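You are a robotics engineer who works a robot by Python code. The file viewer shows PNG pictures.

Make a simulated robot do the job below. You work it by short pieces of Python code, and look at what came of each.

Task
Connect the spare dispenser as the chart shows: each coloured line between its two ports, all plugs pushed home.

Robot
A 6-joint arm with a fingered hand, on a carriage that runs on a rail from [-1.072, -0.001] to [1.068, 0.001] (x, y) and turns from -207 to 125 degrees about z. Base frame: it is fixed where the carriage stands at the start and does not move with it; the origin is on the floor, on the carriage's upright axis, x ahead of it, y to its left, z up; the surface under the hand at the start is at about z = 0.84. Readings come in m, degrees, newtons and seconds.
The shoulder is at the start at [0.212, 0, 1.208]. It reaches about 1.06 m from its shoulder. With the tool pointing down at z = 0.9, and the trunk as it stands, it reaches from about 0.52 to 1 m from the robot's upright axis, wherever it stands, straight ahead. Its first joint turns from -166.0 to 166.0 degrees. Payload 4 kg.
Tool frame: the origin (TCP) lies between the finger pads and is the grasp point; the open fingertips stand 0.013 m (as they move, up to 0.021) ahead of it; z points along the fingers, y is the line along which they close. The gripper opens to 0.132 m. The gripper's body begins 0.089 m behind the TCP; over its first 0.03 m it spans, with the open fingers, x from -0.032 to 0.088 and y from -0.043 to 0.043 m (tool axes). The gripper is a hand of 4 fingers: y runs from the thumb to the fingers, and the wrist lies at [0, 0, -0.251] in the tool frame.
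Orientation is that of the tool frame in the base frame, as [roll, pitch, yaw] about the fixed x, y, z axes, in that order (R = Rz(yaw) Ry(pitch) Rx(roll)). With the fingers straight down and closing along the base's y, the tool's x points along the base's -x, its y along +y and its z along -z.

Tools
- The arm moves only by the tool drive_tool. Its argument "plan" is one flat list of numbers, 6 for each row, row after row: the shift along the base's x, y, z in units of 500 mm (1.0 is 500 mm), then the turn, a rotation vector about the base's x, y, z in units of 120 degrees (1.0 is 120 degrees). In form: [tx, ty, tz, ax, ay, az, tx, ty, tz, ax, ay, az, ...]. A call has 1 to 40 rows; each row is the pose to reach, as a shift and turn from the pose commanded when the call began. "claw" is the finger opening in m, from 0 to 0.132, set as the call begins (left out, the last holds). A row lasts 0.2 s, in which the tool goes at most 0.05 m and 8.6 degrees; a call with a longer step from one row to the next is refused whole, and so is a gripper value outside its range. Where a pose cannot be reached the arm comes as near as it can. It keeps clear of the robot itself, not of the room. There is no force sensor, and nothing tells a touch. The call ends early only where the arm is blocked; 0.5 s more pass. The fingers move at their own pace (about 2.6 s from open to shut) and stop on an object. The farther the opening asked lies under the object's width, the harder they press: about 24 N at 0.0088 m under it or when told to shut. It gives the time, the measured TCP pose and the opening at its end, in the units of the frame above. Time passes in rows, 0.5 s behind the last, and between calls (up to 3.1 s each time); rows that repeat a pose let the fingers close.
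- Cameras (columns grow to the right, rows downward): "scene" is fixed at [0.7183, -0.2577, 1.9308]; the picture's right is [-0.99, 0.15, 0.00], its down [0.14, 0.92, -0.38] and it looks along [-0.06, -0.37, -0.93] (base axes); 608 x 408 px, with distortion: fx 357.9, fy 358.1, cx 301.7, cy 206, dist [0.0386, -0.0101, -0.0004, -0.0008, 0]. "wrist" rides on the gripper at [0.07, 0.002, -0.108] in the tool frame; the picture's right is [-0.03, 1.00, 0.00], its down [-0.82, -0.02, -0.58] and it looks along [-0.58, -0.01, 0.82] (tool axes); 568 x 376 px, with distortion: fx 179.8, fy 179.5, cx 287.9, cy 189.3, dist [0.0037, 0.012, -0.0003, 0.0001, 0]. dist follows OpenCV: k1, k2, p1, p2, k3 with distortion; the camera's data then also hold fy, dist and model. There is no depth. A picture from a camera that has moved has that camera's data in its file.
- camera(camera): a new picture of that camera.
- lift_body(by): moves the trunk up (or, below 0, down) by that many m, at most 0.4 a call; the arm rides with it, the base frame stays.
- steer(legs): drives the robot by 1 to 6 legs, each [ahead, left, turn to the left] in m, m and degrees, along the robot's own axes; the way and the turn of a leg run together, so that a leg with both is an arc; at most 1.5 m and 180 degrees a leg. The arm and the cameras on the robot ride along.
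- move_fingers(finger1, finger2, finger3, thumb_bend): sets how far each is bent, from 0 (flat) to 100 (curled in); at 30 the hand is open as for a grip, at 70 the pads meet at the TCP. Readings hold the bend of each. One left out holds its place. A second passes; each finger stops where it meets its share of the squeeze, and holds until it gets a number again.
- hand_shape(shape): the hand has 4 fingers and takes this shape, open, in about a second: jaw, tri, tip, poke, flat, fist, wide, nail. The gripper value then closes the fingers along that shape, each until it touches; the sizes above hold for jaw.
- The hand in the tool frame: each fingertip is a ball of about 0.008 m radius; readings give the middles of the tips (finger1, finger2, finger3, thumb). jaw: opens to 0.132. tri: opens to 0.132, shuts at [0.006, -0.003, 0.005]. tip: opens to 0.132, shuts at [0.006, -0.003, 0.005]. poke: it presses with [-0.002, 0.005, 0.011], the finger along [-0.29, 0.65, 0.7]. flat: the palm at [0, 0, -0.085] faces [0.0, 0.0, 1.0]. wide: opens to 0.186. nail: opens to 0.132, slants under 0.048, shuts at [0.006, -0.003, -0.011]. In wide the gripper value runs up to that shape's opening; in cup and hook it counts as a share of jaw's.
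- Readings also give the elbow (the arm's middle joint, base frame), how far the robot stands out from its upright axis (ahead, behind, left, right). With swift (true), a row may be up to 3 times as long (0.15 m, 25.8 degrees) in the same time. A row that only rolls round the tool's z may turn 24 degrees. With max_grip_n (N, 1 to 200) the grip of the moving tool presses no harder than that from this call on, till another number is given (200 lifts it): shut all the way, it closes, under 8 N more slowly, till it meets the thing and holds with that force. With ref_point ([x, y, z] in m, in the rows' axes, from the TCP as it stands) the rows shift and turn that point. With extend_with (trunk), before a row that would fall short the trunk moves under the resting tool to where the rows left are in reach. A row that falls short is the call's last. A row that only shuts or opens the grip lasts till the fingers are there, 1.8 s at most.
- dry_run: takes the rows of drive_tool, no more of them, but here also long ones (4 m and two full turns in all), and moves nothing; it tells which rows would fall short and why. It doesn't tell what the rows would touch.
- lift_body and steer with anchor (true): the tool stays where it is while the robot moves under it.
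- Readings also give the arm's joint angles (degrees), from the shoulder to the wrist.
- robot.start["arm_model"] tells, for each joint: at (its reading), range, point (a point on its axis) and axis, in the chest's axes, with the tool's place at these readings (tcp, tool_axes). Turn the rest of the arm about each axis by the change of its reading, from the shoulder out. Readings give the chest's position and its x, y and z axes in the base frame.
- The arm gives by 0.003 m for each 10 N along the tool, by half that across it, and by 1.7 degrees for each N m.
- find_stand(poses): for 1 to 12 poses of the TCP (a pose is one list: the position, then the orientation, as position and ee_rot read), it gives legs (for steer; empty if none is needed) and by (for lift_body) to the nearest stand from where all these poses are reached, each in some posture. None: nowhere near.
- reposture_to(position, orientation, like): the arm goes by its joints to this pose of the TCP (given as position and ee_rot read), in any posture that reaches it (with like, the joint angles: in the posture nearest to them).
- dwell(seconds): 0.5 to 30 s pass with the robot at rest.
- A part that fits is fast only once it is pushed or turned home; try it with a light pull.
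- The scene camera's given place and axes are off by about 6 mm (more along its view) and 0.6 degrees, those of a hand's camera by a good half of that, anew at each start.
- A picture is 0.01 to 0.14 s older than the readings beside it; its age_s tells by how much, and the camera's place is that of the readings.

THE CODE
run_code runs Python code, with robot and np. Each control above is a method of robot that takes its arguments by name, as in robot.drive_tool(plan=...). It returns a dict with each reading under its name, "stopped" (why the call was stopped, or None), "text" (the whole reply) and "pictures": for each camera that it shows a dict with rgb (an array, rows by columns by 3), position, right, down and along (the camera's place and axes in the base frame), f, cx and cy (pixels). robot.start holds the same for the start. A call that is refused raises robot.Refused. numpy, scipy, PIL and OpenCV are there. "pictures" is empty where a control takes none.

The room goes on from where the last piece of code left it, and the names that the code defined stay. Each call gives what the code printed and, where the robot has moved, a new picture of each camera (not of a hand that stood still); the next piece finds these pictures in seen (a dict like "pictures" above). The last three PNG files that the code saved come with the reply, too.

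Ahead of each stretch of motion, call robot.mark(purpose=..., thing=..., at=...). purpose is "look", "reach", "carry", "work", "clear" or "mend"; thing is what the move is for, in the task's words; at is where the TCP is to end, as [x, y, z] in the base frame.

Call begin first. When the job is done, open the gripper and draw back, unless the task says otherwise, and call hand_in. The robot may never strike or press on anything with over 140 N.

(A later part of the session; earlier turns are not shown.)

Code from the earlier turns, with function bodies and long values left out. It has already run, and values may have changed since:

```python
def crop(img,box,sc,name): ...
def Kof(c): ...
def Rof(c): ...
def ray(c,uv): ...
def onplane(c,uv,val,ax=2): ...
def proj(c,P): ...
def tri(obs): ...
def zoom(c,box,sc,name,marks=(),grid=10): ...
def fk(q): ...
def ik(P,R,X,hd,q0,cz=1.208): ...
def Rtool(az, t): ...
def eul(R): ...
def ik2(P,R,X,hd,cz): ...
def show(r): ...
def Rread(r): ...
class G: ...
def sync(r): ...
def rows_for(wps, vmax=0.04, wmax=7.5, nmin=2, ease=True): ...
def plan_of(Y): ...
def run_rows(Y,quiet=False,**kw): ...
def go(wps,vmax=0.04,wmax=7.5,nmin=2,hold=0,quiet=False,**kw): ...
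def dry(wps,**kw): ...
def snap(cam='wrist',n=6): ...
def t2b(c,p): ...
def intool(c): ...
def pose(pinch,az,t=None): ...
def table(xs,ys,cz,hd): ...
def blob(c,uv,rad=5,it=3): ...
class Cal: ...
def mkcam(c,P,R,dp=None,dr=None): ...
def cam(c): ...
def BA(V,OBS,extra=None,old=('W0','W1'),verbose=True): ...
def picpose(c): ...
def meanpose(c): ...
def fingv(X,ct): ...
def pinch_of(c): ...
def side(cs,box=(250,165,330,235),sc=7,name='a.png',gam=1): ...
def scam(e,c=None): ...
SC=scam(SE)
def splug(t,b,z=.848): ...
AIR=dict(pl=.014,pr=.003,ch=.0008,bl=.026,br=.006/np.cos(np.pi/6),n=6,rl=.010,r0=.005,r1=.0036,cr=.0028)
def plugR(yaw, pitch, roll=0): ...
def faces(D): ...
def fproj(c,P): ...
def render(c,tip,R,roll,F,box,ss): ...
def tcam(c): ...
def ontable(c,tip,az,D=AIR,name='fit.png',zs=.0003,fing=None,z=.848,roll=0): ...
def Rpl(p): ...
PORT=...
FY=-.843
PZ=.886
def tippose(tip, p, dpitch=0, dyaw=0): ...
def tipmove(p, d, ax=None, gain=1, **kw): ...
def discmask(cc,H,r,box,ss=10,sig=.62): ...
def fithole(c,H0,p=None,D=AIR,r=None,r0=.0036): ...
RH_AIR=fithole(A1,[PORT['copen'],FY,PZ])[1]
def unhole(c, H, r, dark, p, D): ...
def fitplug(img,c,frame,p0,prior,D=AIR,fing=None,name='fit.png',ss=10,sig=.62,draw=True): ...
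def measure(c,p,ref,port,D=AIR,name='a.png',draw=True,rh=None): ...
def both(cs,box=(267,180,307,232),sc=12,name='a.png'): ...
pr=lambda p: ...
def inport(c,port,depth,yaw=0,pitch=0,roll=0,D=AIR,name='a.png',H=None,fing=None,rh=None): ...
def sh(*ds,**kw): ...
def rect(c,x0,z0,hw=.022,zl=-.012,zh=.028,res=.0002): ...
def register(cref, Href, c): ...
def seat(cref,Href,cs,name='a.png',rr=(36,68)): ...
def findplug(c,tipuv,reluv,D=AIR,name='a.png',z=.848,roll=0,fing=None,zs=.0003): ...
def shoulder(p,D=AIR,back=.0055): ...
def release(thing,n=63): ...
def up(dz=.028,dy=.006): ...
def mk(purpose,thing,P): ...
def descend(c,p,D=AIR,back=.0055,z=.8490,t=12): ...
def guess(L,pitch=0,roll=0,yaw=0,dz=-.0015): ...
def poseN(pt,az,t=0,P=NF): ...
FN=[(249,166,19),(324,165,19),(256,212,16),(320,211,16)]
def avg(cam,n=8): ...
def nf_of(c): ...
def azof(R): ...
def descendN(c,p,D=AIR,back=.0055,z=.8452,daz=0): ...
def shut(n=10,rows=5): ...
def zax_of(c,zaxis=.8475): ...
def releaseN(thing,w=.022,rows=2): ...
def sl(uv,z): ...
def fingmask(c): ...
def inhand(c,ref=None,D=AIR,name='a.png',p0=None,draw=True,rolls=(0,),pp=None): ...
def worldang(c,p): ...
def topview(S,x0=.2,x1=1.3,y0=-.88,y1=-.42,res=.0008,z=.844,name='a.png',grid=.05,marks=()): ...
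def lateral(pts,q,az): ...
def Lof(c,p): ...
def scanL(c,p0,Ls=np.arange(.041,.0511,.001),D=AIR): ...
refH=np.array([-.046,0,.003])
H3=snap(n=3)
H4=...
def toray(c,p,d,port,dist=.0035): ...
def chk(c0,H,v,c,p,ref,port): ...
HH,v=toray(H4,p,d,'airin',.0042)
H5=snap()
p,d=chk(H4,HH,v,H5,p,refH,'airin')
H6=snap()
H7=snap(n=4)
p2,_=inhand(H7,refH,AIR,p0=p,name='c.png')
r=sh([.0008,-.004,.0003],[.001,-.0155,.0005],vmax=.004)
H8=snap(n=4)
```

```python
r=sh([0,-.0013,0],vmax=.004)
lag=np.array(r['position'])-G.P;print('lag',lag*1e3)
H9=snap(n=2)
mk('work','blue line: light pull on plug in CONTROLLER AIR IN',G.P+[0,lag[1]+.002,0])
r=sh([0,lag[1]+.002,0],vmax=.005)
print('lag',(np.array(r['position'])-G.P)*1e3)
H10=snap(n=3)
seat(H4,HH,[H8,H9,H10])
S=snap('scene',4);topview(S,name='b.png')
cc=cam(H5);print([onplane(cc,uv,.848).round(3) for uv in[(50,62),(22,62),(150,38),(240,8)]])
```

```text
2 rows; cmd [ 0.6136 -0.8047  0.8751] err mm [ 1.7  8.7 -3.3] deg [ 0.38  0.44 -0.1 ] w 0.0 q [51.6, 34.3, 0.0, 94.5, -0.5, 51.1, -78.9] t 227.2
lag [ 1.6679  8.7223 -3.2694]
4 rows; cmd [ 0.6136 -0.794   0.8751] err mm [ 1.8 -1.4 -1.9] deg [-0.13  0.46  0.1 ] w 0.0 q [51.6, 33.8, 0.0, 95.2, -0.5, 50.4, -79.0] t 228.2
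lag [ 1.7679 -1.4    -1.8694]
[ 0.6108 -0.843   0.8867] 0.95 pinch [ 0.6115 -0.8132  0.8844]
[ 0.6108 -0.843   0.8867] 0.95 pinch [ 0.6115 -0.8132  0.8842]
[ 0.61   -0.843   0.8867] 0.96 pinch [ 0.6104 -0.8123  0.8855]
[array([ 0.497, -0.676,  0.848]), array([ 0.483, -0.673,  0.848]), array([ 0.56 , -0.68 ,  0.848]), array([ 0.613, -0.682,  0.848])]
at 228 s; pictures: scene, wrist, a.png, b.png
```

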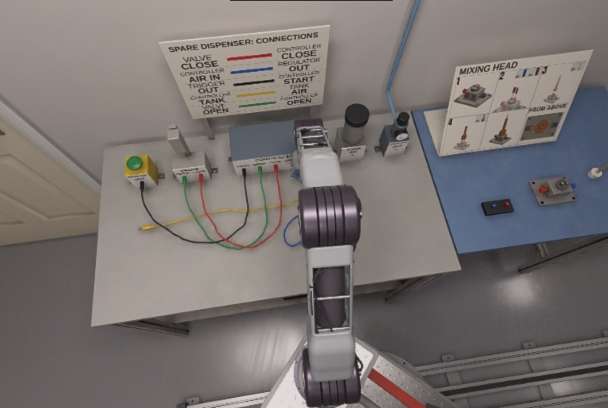

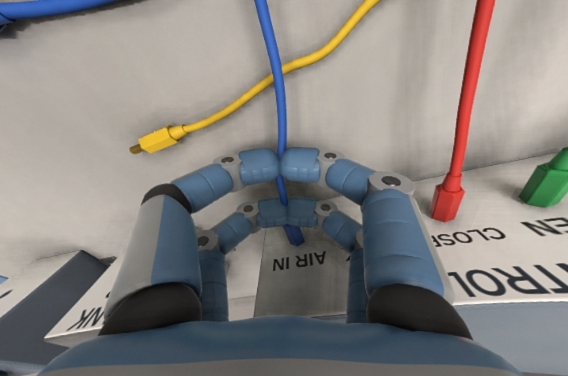

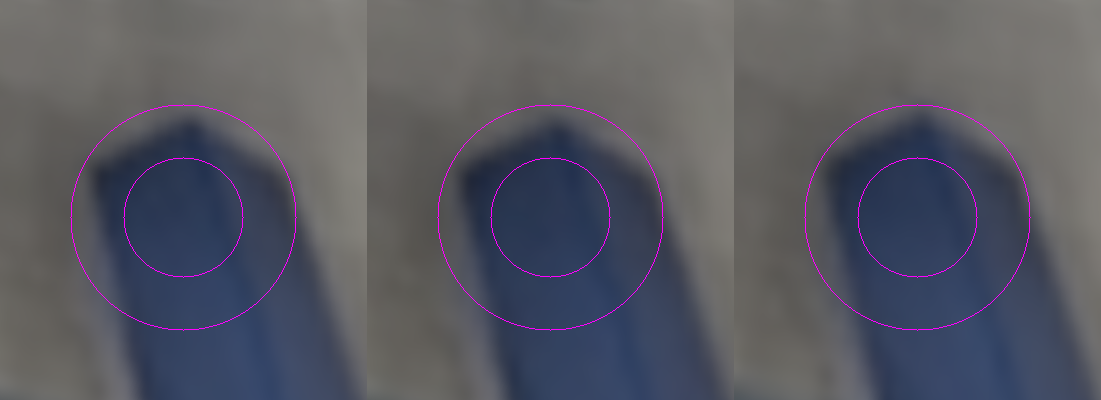

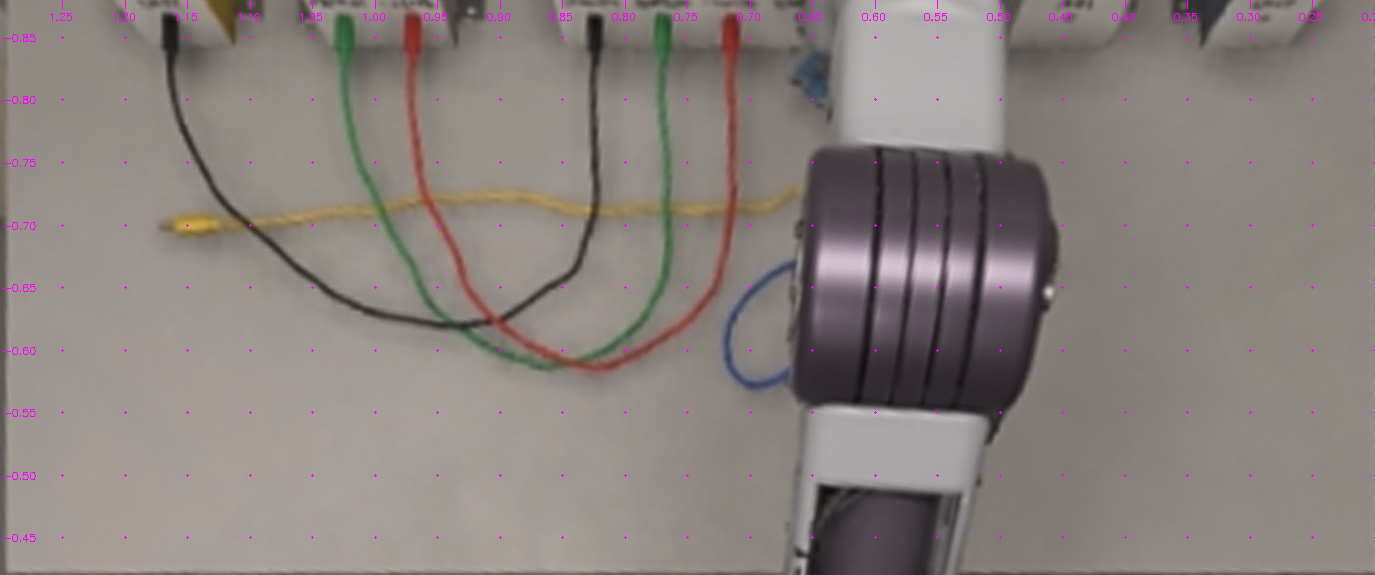

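```python
pre=poseN([.492,-.6755,.877],-187)
W=[up(.032),poseN([.55,-.72,.935],-140),poseN([.50,-.682,.905],-180),pre]
t=robot.dry_run(plan=plan_of(rows_for(W)))['text'];print(t)
if 'every row is in reach' in t:
    releaseN('blue line plug in CONTROLLER AIR IN',w=.022)
    mk('reach','blue line: second plug',poseN([.492,-.6755,.8452],-187)[0])
    r=go(W)
    J0=snap(); zoom(J0,(230,120,350,250),7,'a.png')
    S=snap('scene',4);topview(S,name='b.png')
```

```text
every row is in reach
fingertips at the last pose, as now bent (base frame): [[0.528, -0.684, 0.875], [0.492, -0.679, 0.877], [0.493, -0.671, 0.877], [0.53, -0.67, 0.875]]
14 rows; cmd [ 0.5099 -0.6777  0.866 ] err mm [ 1.4 -1.5 -0.7] deg [ 0.21  0.07 -0.3 ] w 0.0228 q [64.8, 24.6, 0.0, 113.4, -0.3, 42.3, -9.4] t 232.7
at 233 s; pictures: scene, wrist, a.png, b.png
```

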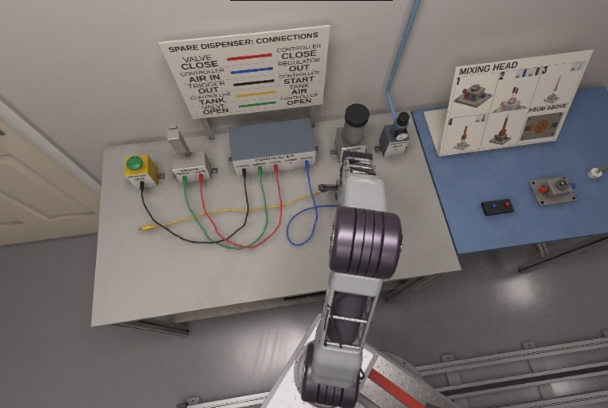

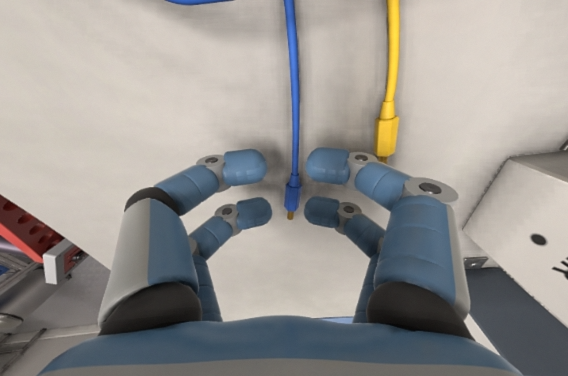

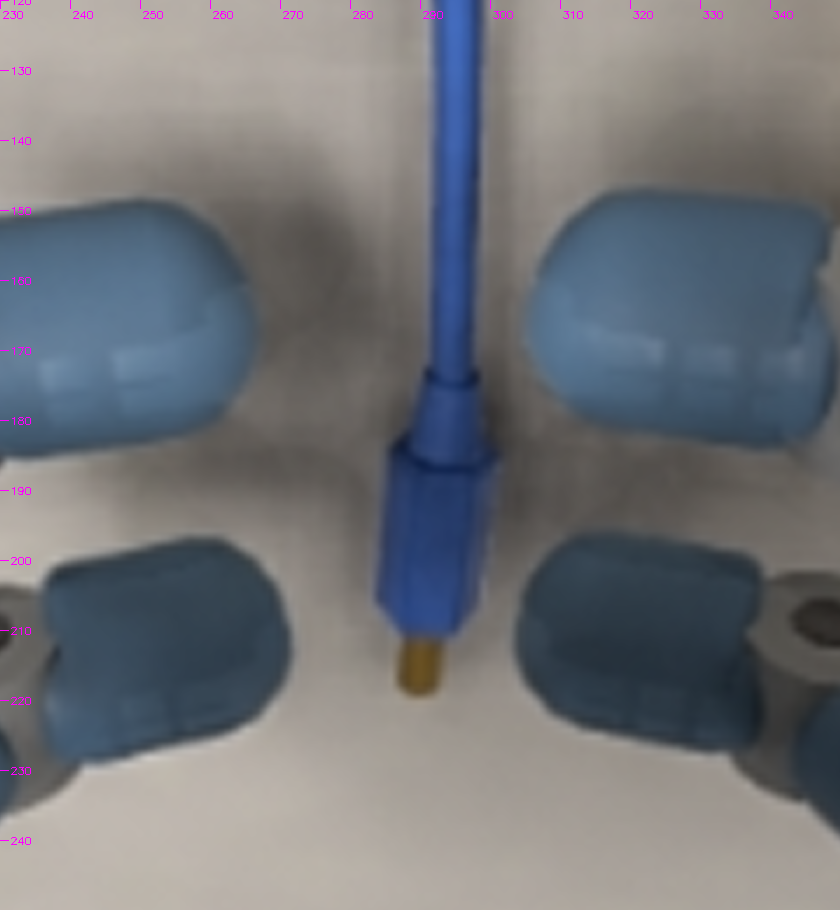

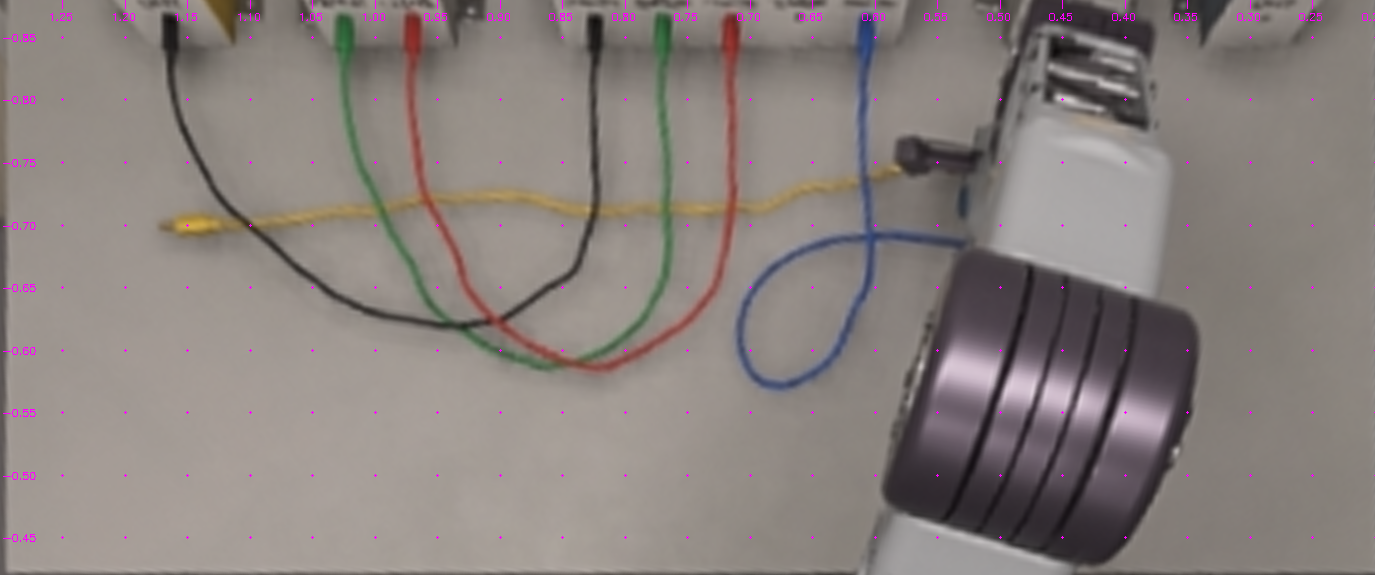

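```python
pJ=findplug(J0,(289.7,218),(294.3,173.5),AIR,roll=[15,30,45],fing=FN,z=.8472)
r=descendN(J0,pJ,back=.0055)
J1=snap(); zoom(J1,(230,140,350,270),7,'b.png')
```

```text
by hand: len 0.0497 az 167.5 | fit tip [ 0.4587 -0.6729  0.8472] az,pitch,roll [166.5   0.8  24.1] rms 6.2
5 rows; cmd [ 0.5179 -0.6865  0.8342] err mm [ 0.5 -1.2  0.5] deg [0.24 0.15 0.08] w 0.0231 q [63.6, 28.0, 0.0, 113.3, -0.4, 39.0, -2.4] t 234.1
at 234 s; pictures: scene, wrist, a.png, b.png
```

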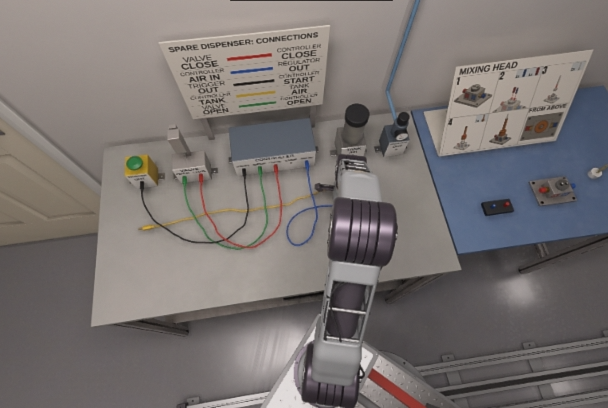

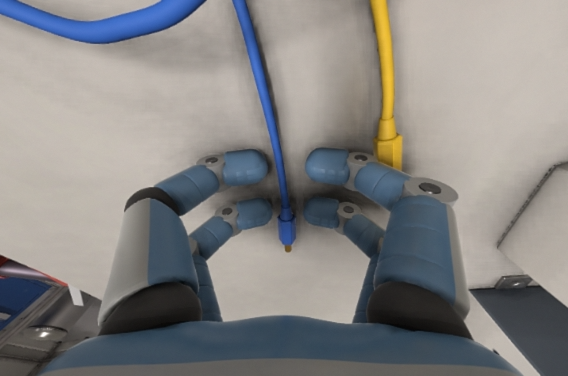

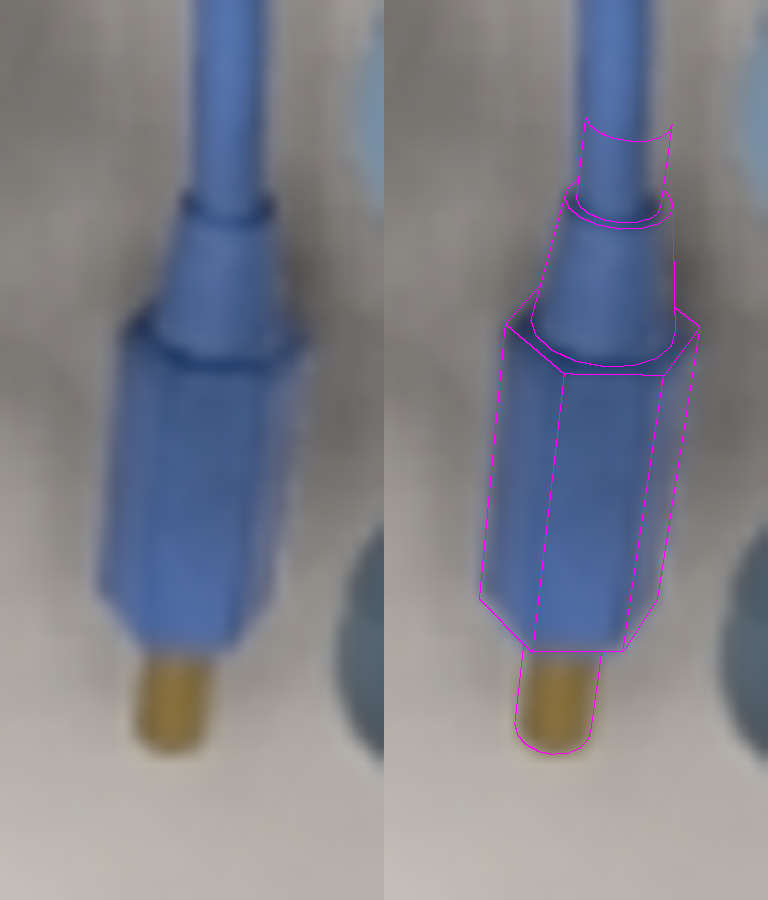

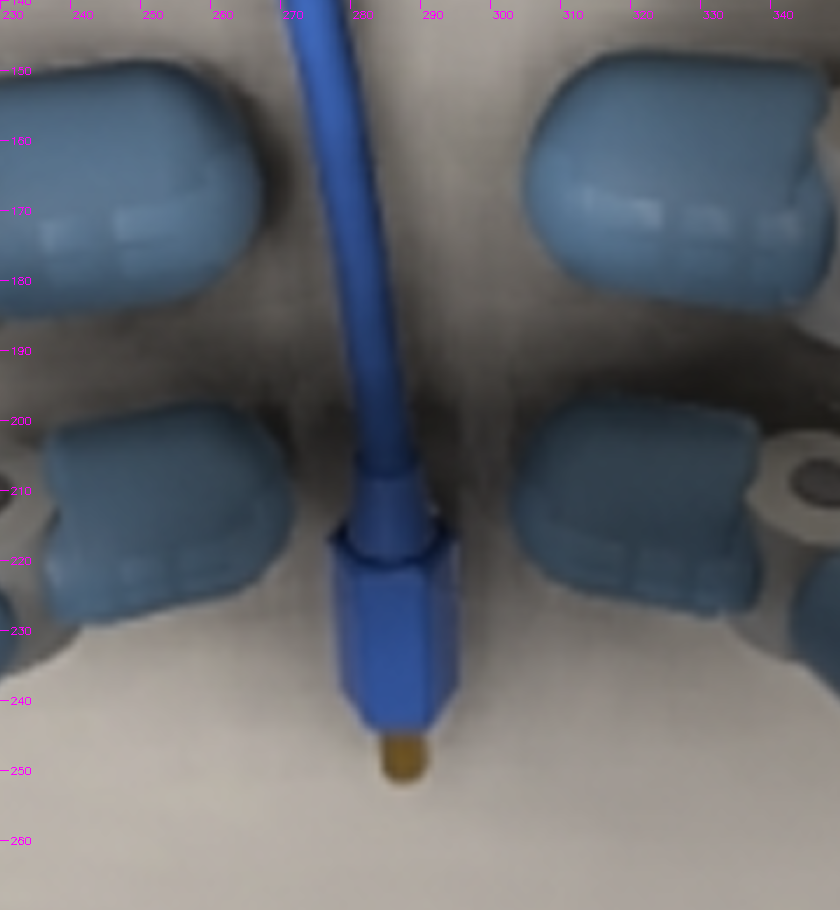

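```python
pJ1=findplug(J1,(287.6,250.7),(285.5,208),AIR,roll=30,fing=FN,z=.8452,name='c.png');LJ=Lof(J1,pJ1)
Y=np.zeros((4,6));Y[:,2]=-.0015
r=run_rows(Y,claw=0.0,max_grip_n=12);print(r['fingertips'])
mk('carry','blue line: second plug to REGULATOR OUT',poseN([PORT['reg'],FY+.06,PZ],-90)[0])
r=sh([0,0,.029],vmax=.008)
J2=snap()
zoom(J2,(230,140,350,270),7,'b.png')
print(r['fingertips'])
refJ=np.array([-.045,0,.0025])
p,ref=inhand(J2,refJ,AIR,p0=guess(.045,0,0,3),rolls=(0,15,30,45))
```

```text
by hand: len 0.0506 az 167.3 | fit tip [ 0.4563 -0.6724  0.8453] az,pitch,roll [167.6   1.8  29.9] rms 6.2
L mm 47.5 pinch z 0.8475
4 rows; cmd [ 0.5179 -0.6865  0.8327] err mm [ 0.5 -1.   2.1] deg [ 0.19 -0.05  0.18] w 0.0054 q [63.7, 28.0, 0.0, 113.3, -0.1, 38.9, -2.7] t 235.4
[[0.0183, 0.0073, -0.0109], [-0.0181, 0.0119, -0.0105], [-0.0185, -0.0123, -0.0117], [0.0183, -0.0094, -0.0108]]
6 rows; cmd [ 0.5179 -0.6865  0.8617] err mm [ 1.1  0.  -1.5] deg [0.43 0.1  0.17] w 0.0006 q [63.6, 25.7, 0.0, 112.4, -0.3, 42.3, -2.5] t 237.1
[[0.0183, 0.0073, -0.0109], [-0.0184, 0.0089, -0.0113], [-0.0178, -0.0076, -0.0119], [0.0186, -0.0088, -0.0102]]
tip mm (from pinch) [45.1  0.7  2.3] yaw/pitch/roll [ 0.3  1.2 35.5] pinch in plug [-45.2   0.1  -1.4] rms 9.0 px [289.52 252.56]
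at 237 s; pictures: scene, wrist, c.png, b.png, a.png
```

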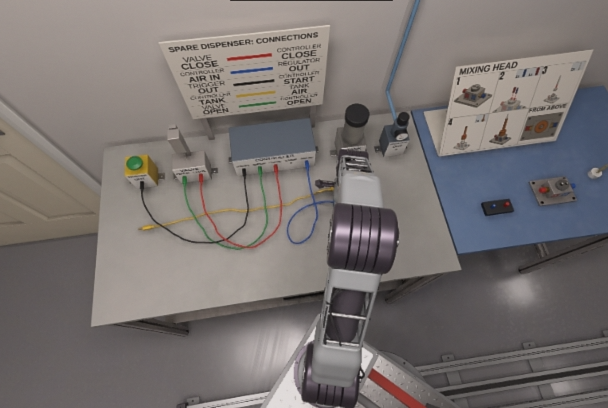

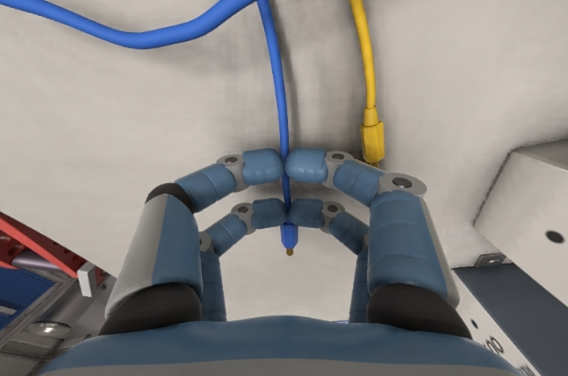

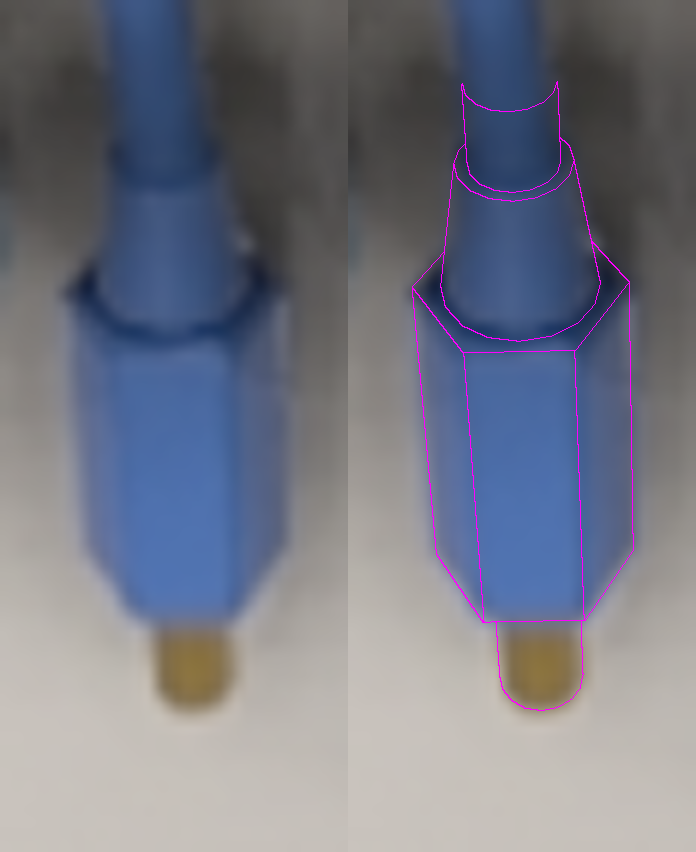

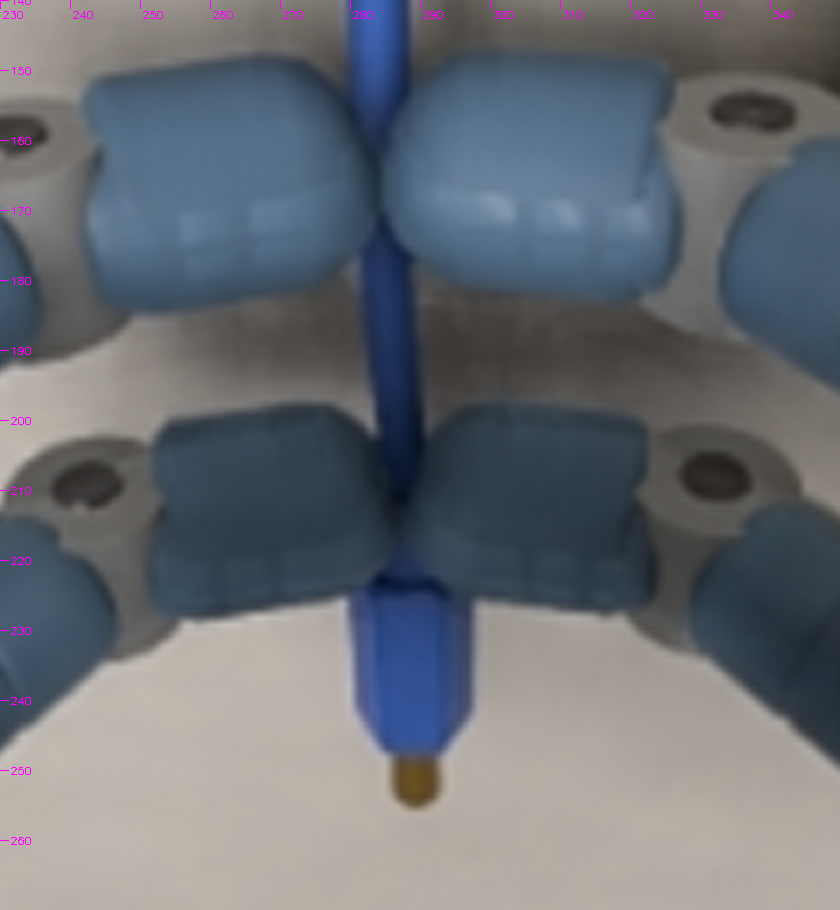

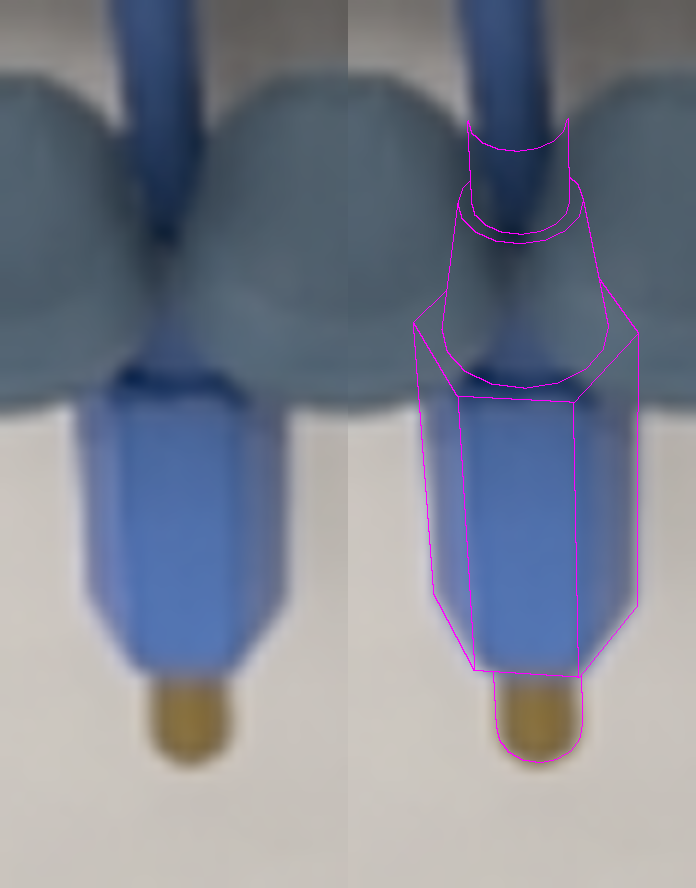

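```python
refJ=np.array([-.0465,0,.001])
p,ref=inhand(J2,refJ,AIR,p0=p,draw=False)
W=[poseN([.43,-.645,.955],-175,1),poseN([.335,-.635,.99],-140,2),poseN([.305,-.69,.945],-100,3),poseN([.304,-.735,.905],-91,3)]
t=robot.dry_run(plan=plan_of(rows_for(W,vmax=.033)))['text'];print(t)
if 'every row is in reach' in t:
    r=go(W,vmax=.033)
    J3=snap(); zoom(J3,(200,170,380,330),6,'a.png')
    S=snap('scene',4);topview(S,name='b.png')
```

```text
tip mm (from pinch) [46.5  0.7  1.5] yaw/pitch/roll [ 0.1  1.6 34.1] pinch in plug [-46.5   0.1  -0.2] rms 8.5 px [289.46 252.63]
every row is in reach
fingertips at the last pose, as now bent (base frame): [[0.312, -0.7, 0.902], [0.313, -0.736, 0.905], [0.297, -0.736, 0.905], [0.296, -0.7, 0.901]]
17 rows; cmd [ 0.3043 -0.7176  0.8931] err mm [ 0.1 -1.7 -0.1] deg [-0.19  0.3  -0.12] w 0.0006 q [82.8, 35.0, 0.0, 89.8, 1.9, 52.4, -124.9] t 241.1
at 246 s; pictures: scene, wrist, a.png, b.png
```

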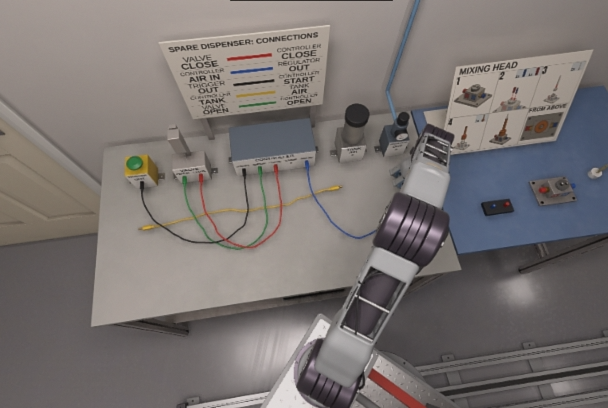

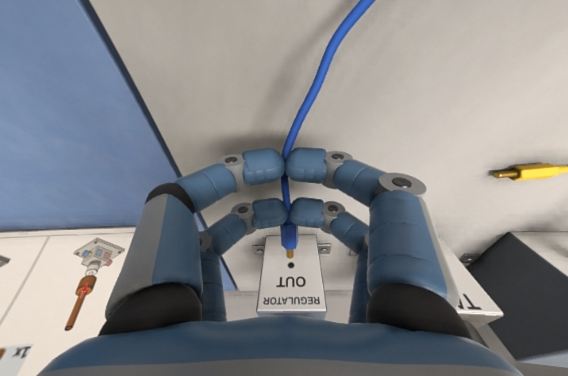

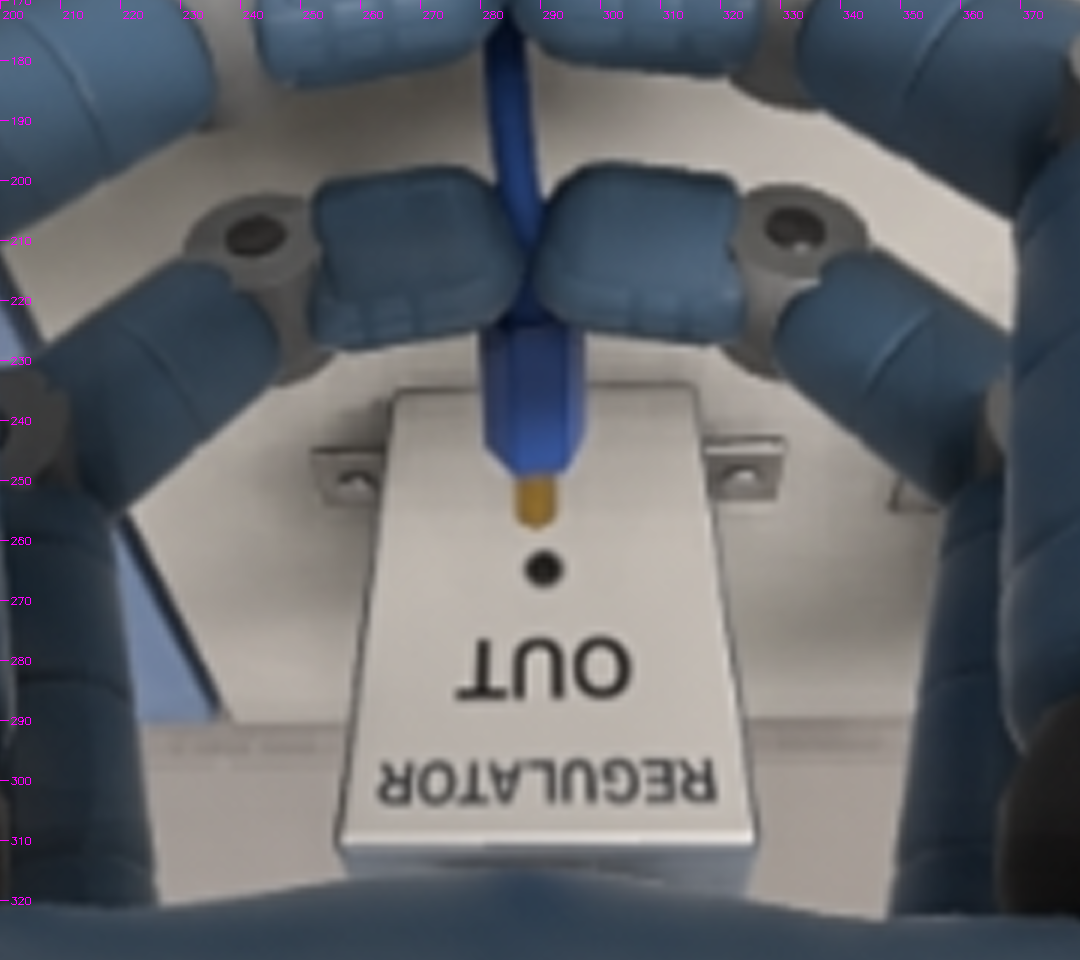

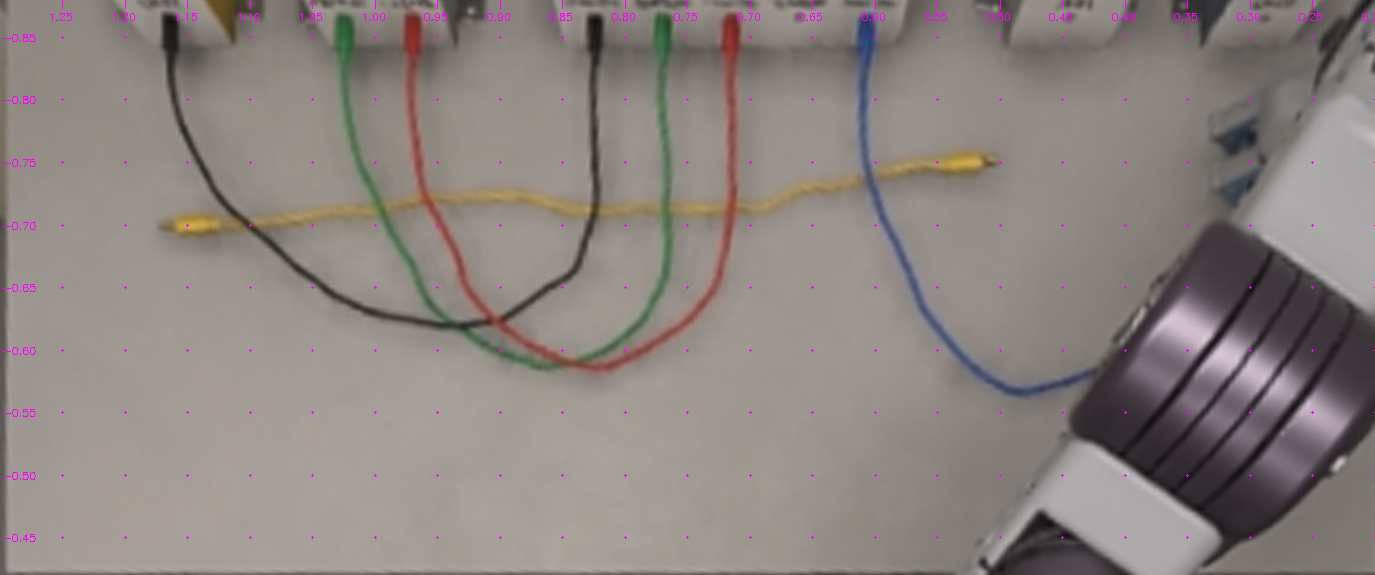

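```python
zoom(H3,(40,260,150,360),9,'a.png');zoom(S,(370,100,440,200),9,'b.png')
p,ref=inhand(J3,refJ,AIR,p0=p,name='c.png')
HJ=fithole(J3,[PORT['reg'],FY,PZ],r=RH_AIR);print(HJ)
```

```text
tip mm (from pinch) [46.6  0.4  2.7] yaw/pitch/roll [-0.6  1.4 20.6] pinch in plug [-46.6  -0.3  -1.6] rms 13.7 px [289.19 253.97]
(array([ 0.3029, -0.843 ,  0.8869]), np.float64(0.003498027736690218), np.float64(0.8164278523533038), np.float64(16.04021620857931))
at 246 s; pictures: a.png, b.png, c.png
```

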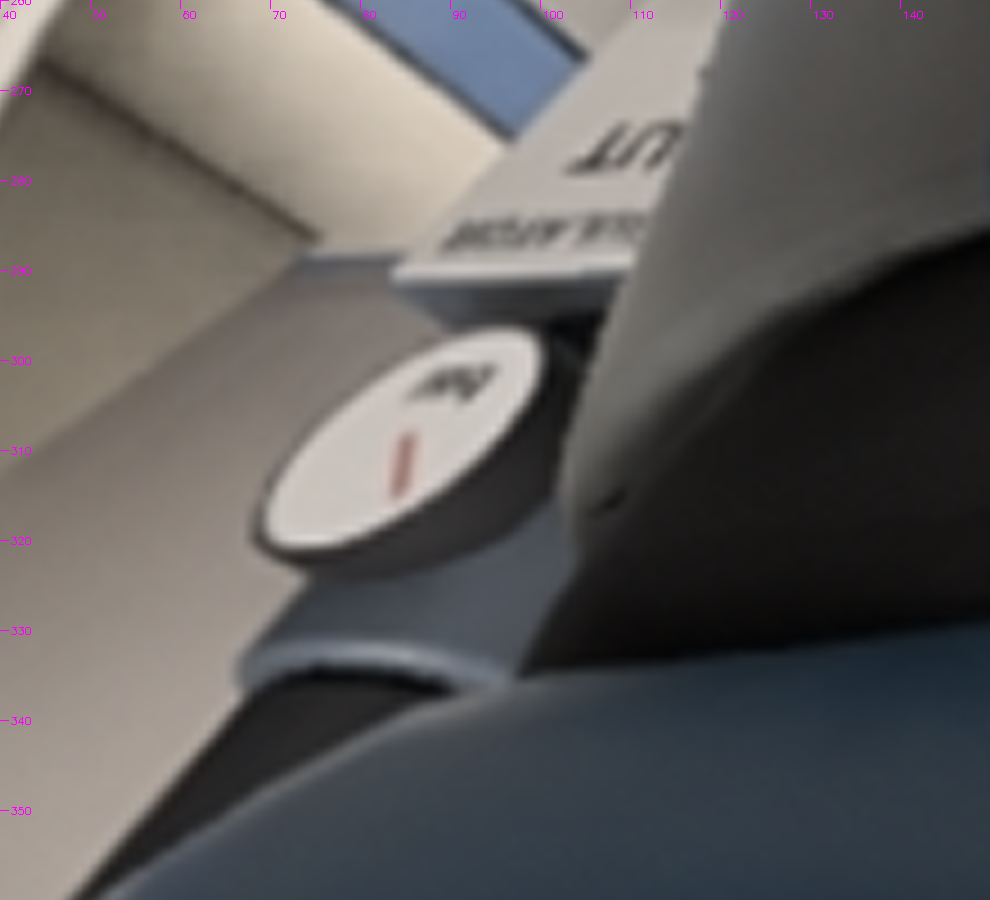

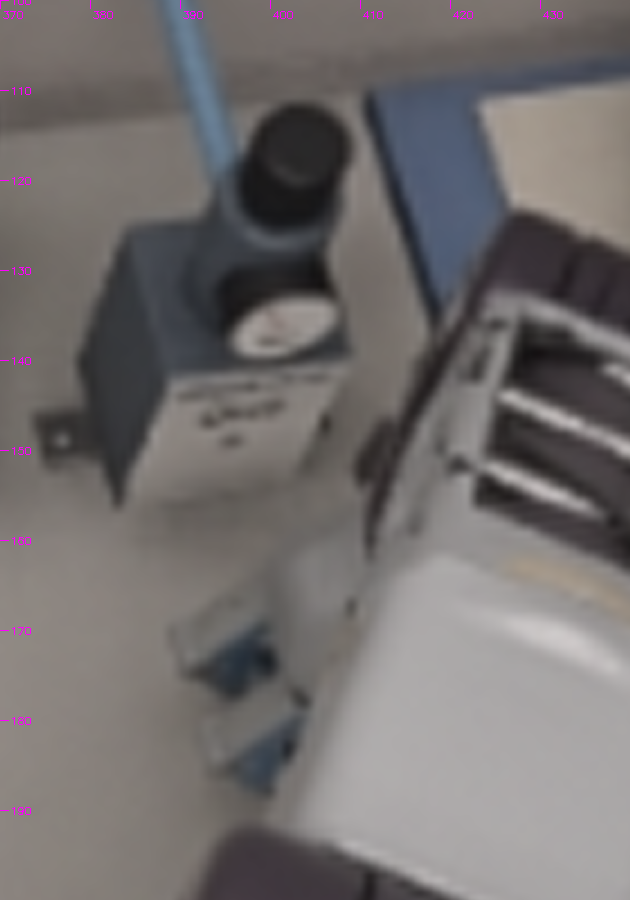

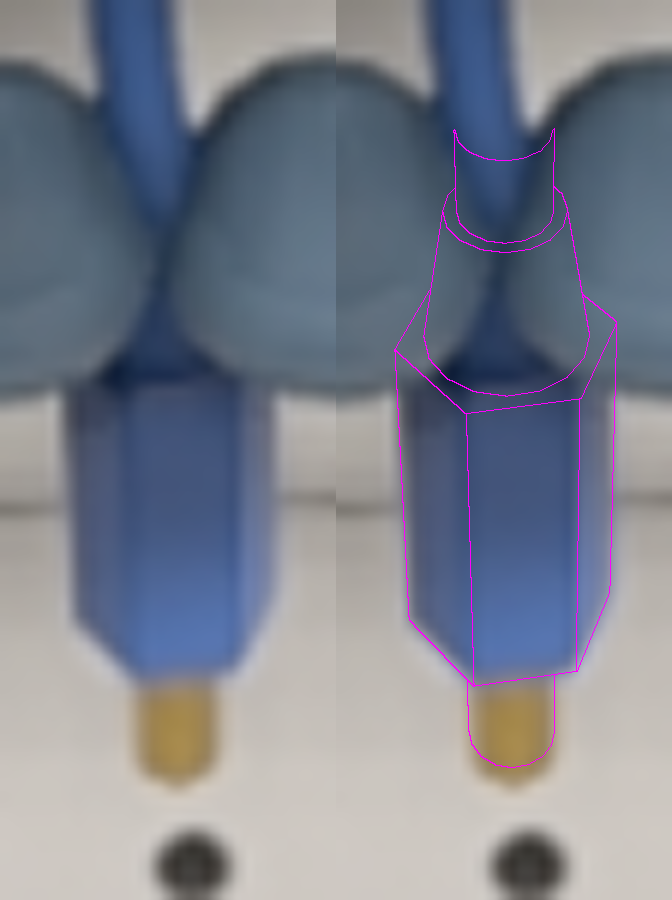

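```python
print('gauge centre',tri([(cam(H3),(85.3,308.3)),(SC,(401.5,136))]))
print('face top corner',tri([(cam(H3),(83.5,290.8)),(SC,(408.5,139.8))]))
print('gauge at x=.304',onplane(cam(H3),(85.3,308.3),.304,0),onplane(SC,(401.5,136),.304,0), 'hole',onplane(SC,(395.7,148.8),.304,0))
G.pp=(5,5)
p,ref=inhand(J3,refJ,AIR,p0=guess(.0465,5,28,-.5,0),name='c.png')
p_,ref=inhand(J2,refJ,AIR,p0=guess(.0465,3,34,0,0),draw=False)
cc=cam(J3);tP,tR=cc['tP'],cc['tR']
pts=[tP+tR@np.array(v) for v in[(-.048,0,-.095),(-.035,0,-.095),(-.035,0,-.138),(-.048,0,-.12),(-.018,0,-.011)]]
zoom(S,(385,130,445,200),12,'b.png',[tuple(proj(SC,X)) for X in pts])
```

```text
gauge centre (array([ 0.3047, -0.8443,  0.9605]), [array([-0.03, -0.01]), array([-0.01, -0.01])])
face top corner (array([ 0.2729, -0.8447,  0.9305]), [array([0.06, 0.03]), array([0.03, 0.02])])
gauge at x=.304 [ 0.304  -0.845   0.9602] [ 0.304  -0.8452  0.959 ] hole [ 0.304  -0.8441  0.8838]
tip mm (from pinch) [46.4  0.4  4.1] yaw/pitch/roll [-0.7  5.8 20.3] pinch in plug [-46.5  -0.3   0.6] rms 12.8 px [289.16 255.28]
tip mm (from pinch) [46.6  0.7  1.4] yaw/pitch/roll [ 0.1  1.8 34. ] pinch in plug [-46.6   0.    0. ] rms 8.6 px [289.44 252.71]
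at 246 s; pictures: c.png, b.png
```

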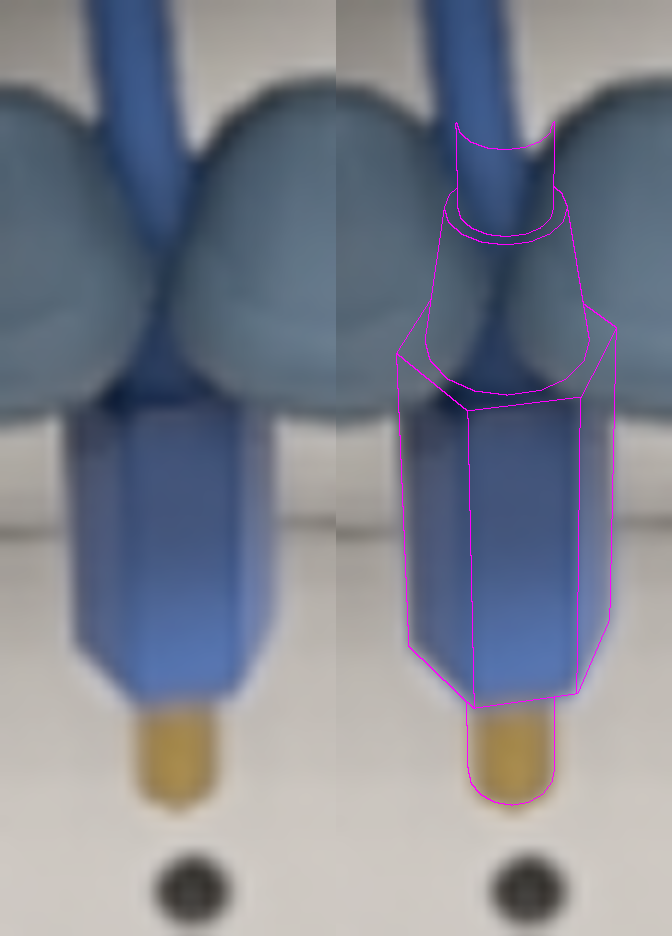

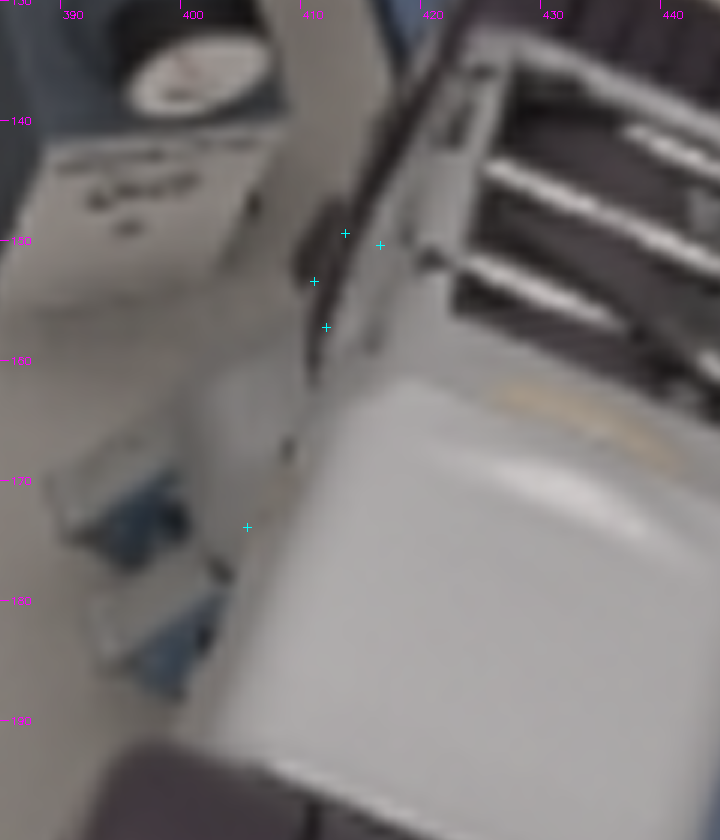

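```python
PORT['reg']=.3035
T=tippose([PORT['reg'],FY+.012,PZ+.002],p,dpitch=3.5)
print(azof(T[1]),T[0],np.degrees(np.arcsin(T[1][1,2])))
mk('carry','blue line: second plug to REGULATOR OUT',T[0])
r=go([T],vmax=.02)
J4=snap()
p,d,ax=measure(J4,p,refJ,'reg',AIR)
S=snap('scene',4);zoom(S,(380,110,450,190),10,'b.png')
```

```text
-89.3049680096955 [ 0.3023 -0.7661  0.8755] 2.2857707522721813
5 rows; cmd [ 0.3023 -0.7661  0.8755] err mm [-0.3 -1.2 -0.9] deg [ 0.01  0.33 -0.08] w 0.0006 q [79.5, 43.8, 0.0, 76.1, -1.7, 61.8, -121.3] t 247.8
tip mm (from pinch) [45.5  8.3  6.7] yaw/pitch/roll [ 9.8  9.2 47.5] pinch in plug [-46.6   0.2   0.7] rms 7.8 px [298.71 257.29]
hole px [288.49 263.05] [ 0.3038 -0.843   0.8864] rms 9.4 | tip-hole mm [ 8.6 12.5  3.1] | world yaw,pitch 10.4 7.0 | tip(cmd)-tip [-0.9  0.4  1.1]
at 254 s; pictures: scene, wrist, a.png, b.png
```

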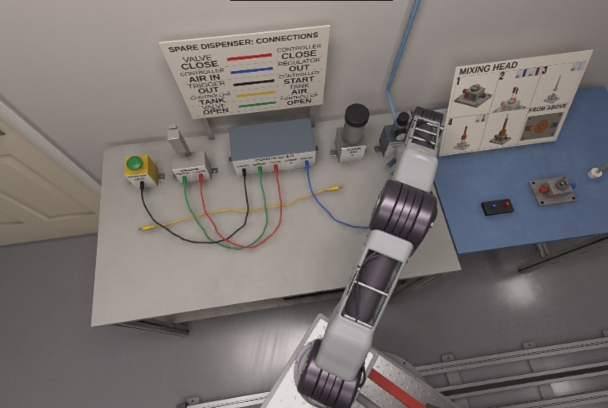

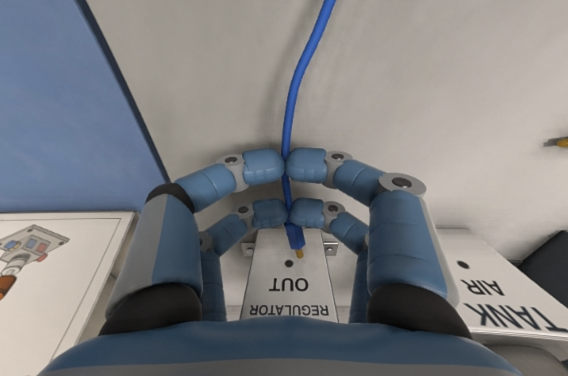

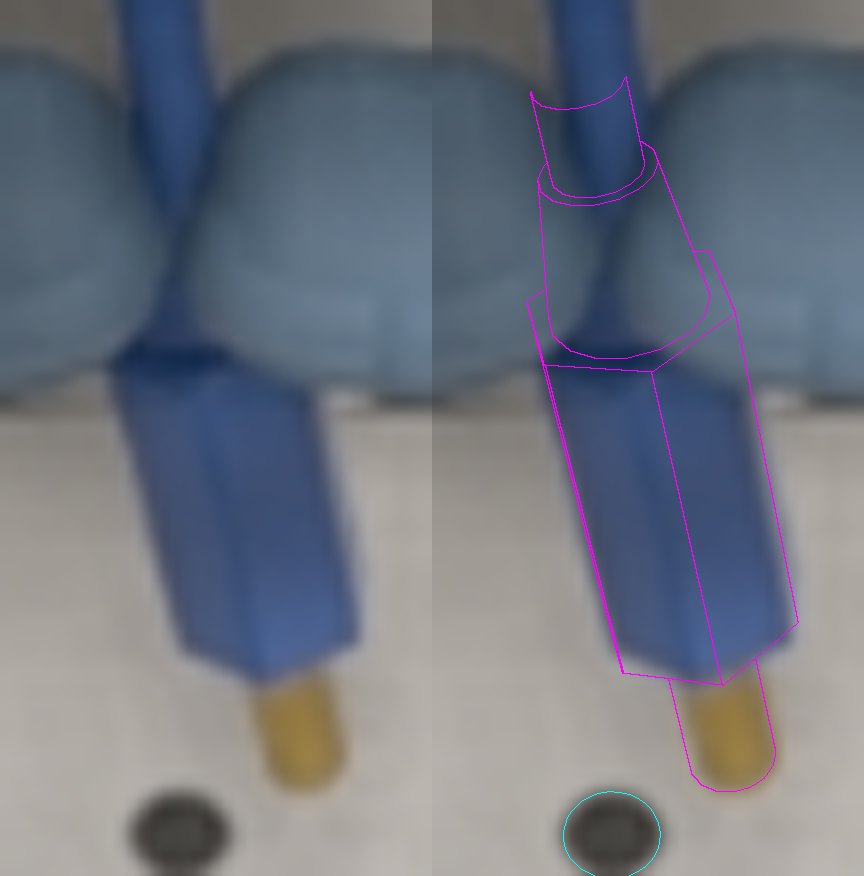

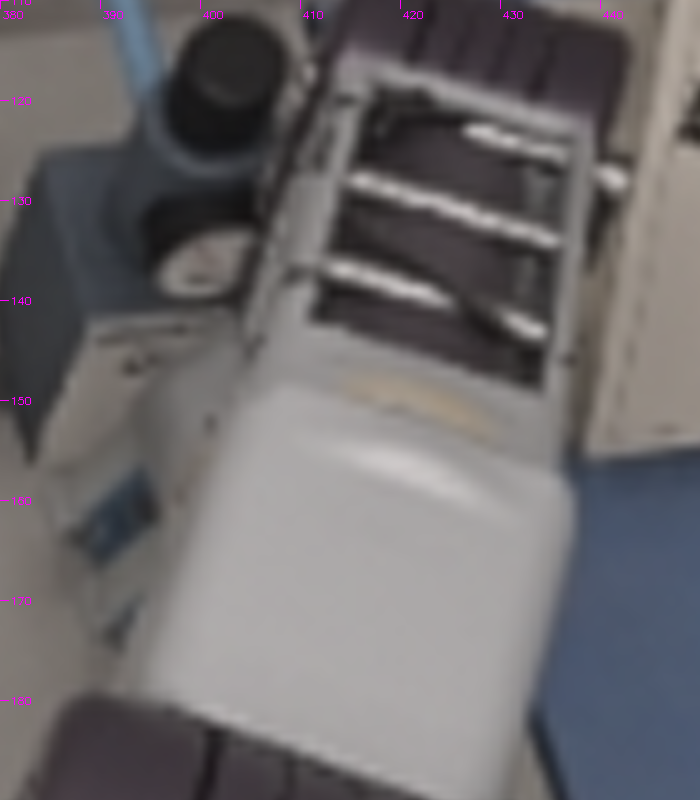

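```python
Ja=snap(n=1);Jb=snap(n=1);J5=snap(n=4)
both([J4,Ja,Jb,J5],(272,205,312,272),9,'b.png')
G.pp=(8,5)
p,ref=inhand(J5,refJ,AIR,p0=guess(.0465,9,0,10,0),rolls=(-15,0,15,30),name='c.png')
print(Ja.get('age_s'),G.r['clock'])
```

```text
tip mm (from pinch) [45.6  9.2  3.3] yaw/pitch/roll [10.4  5.6 23.5] pinch in plug [-46.5  -0.1   1.2] rms 6.6 px [299.53 253.82]
0.096 247.8
at 258 s; pictures: b.png, c.png
```

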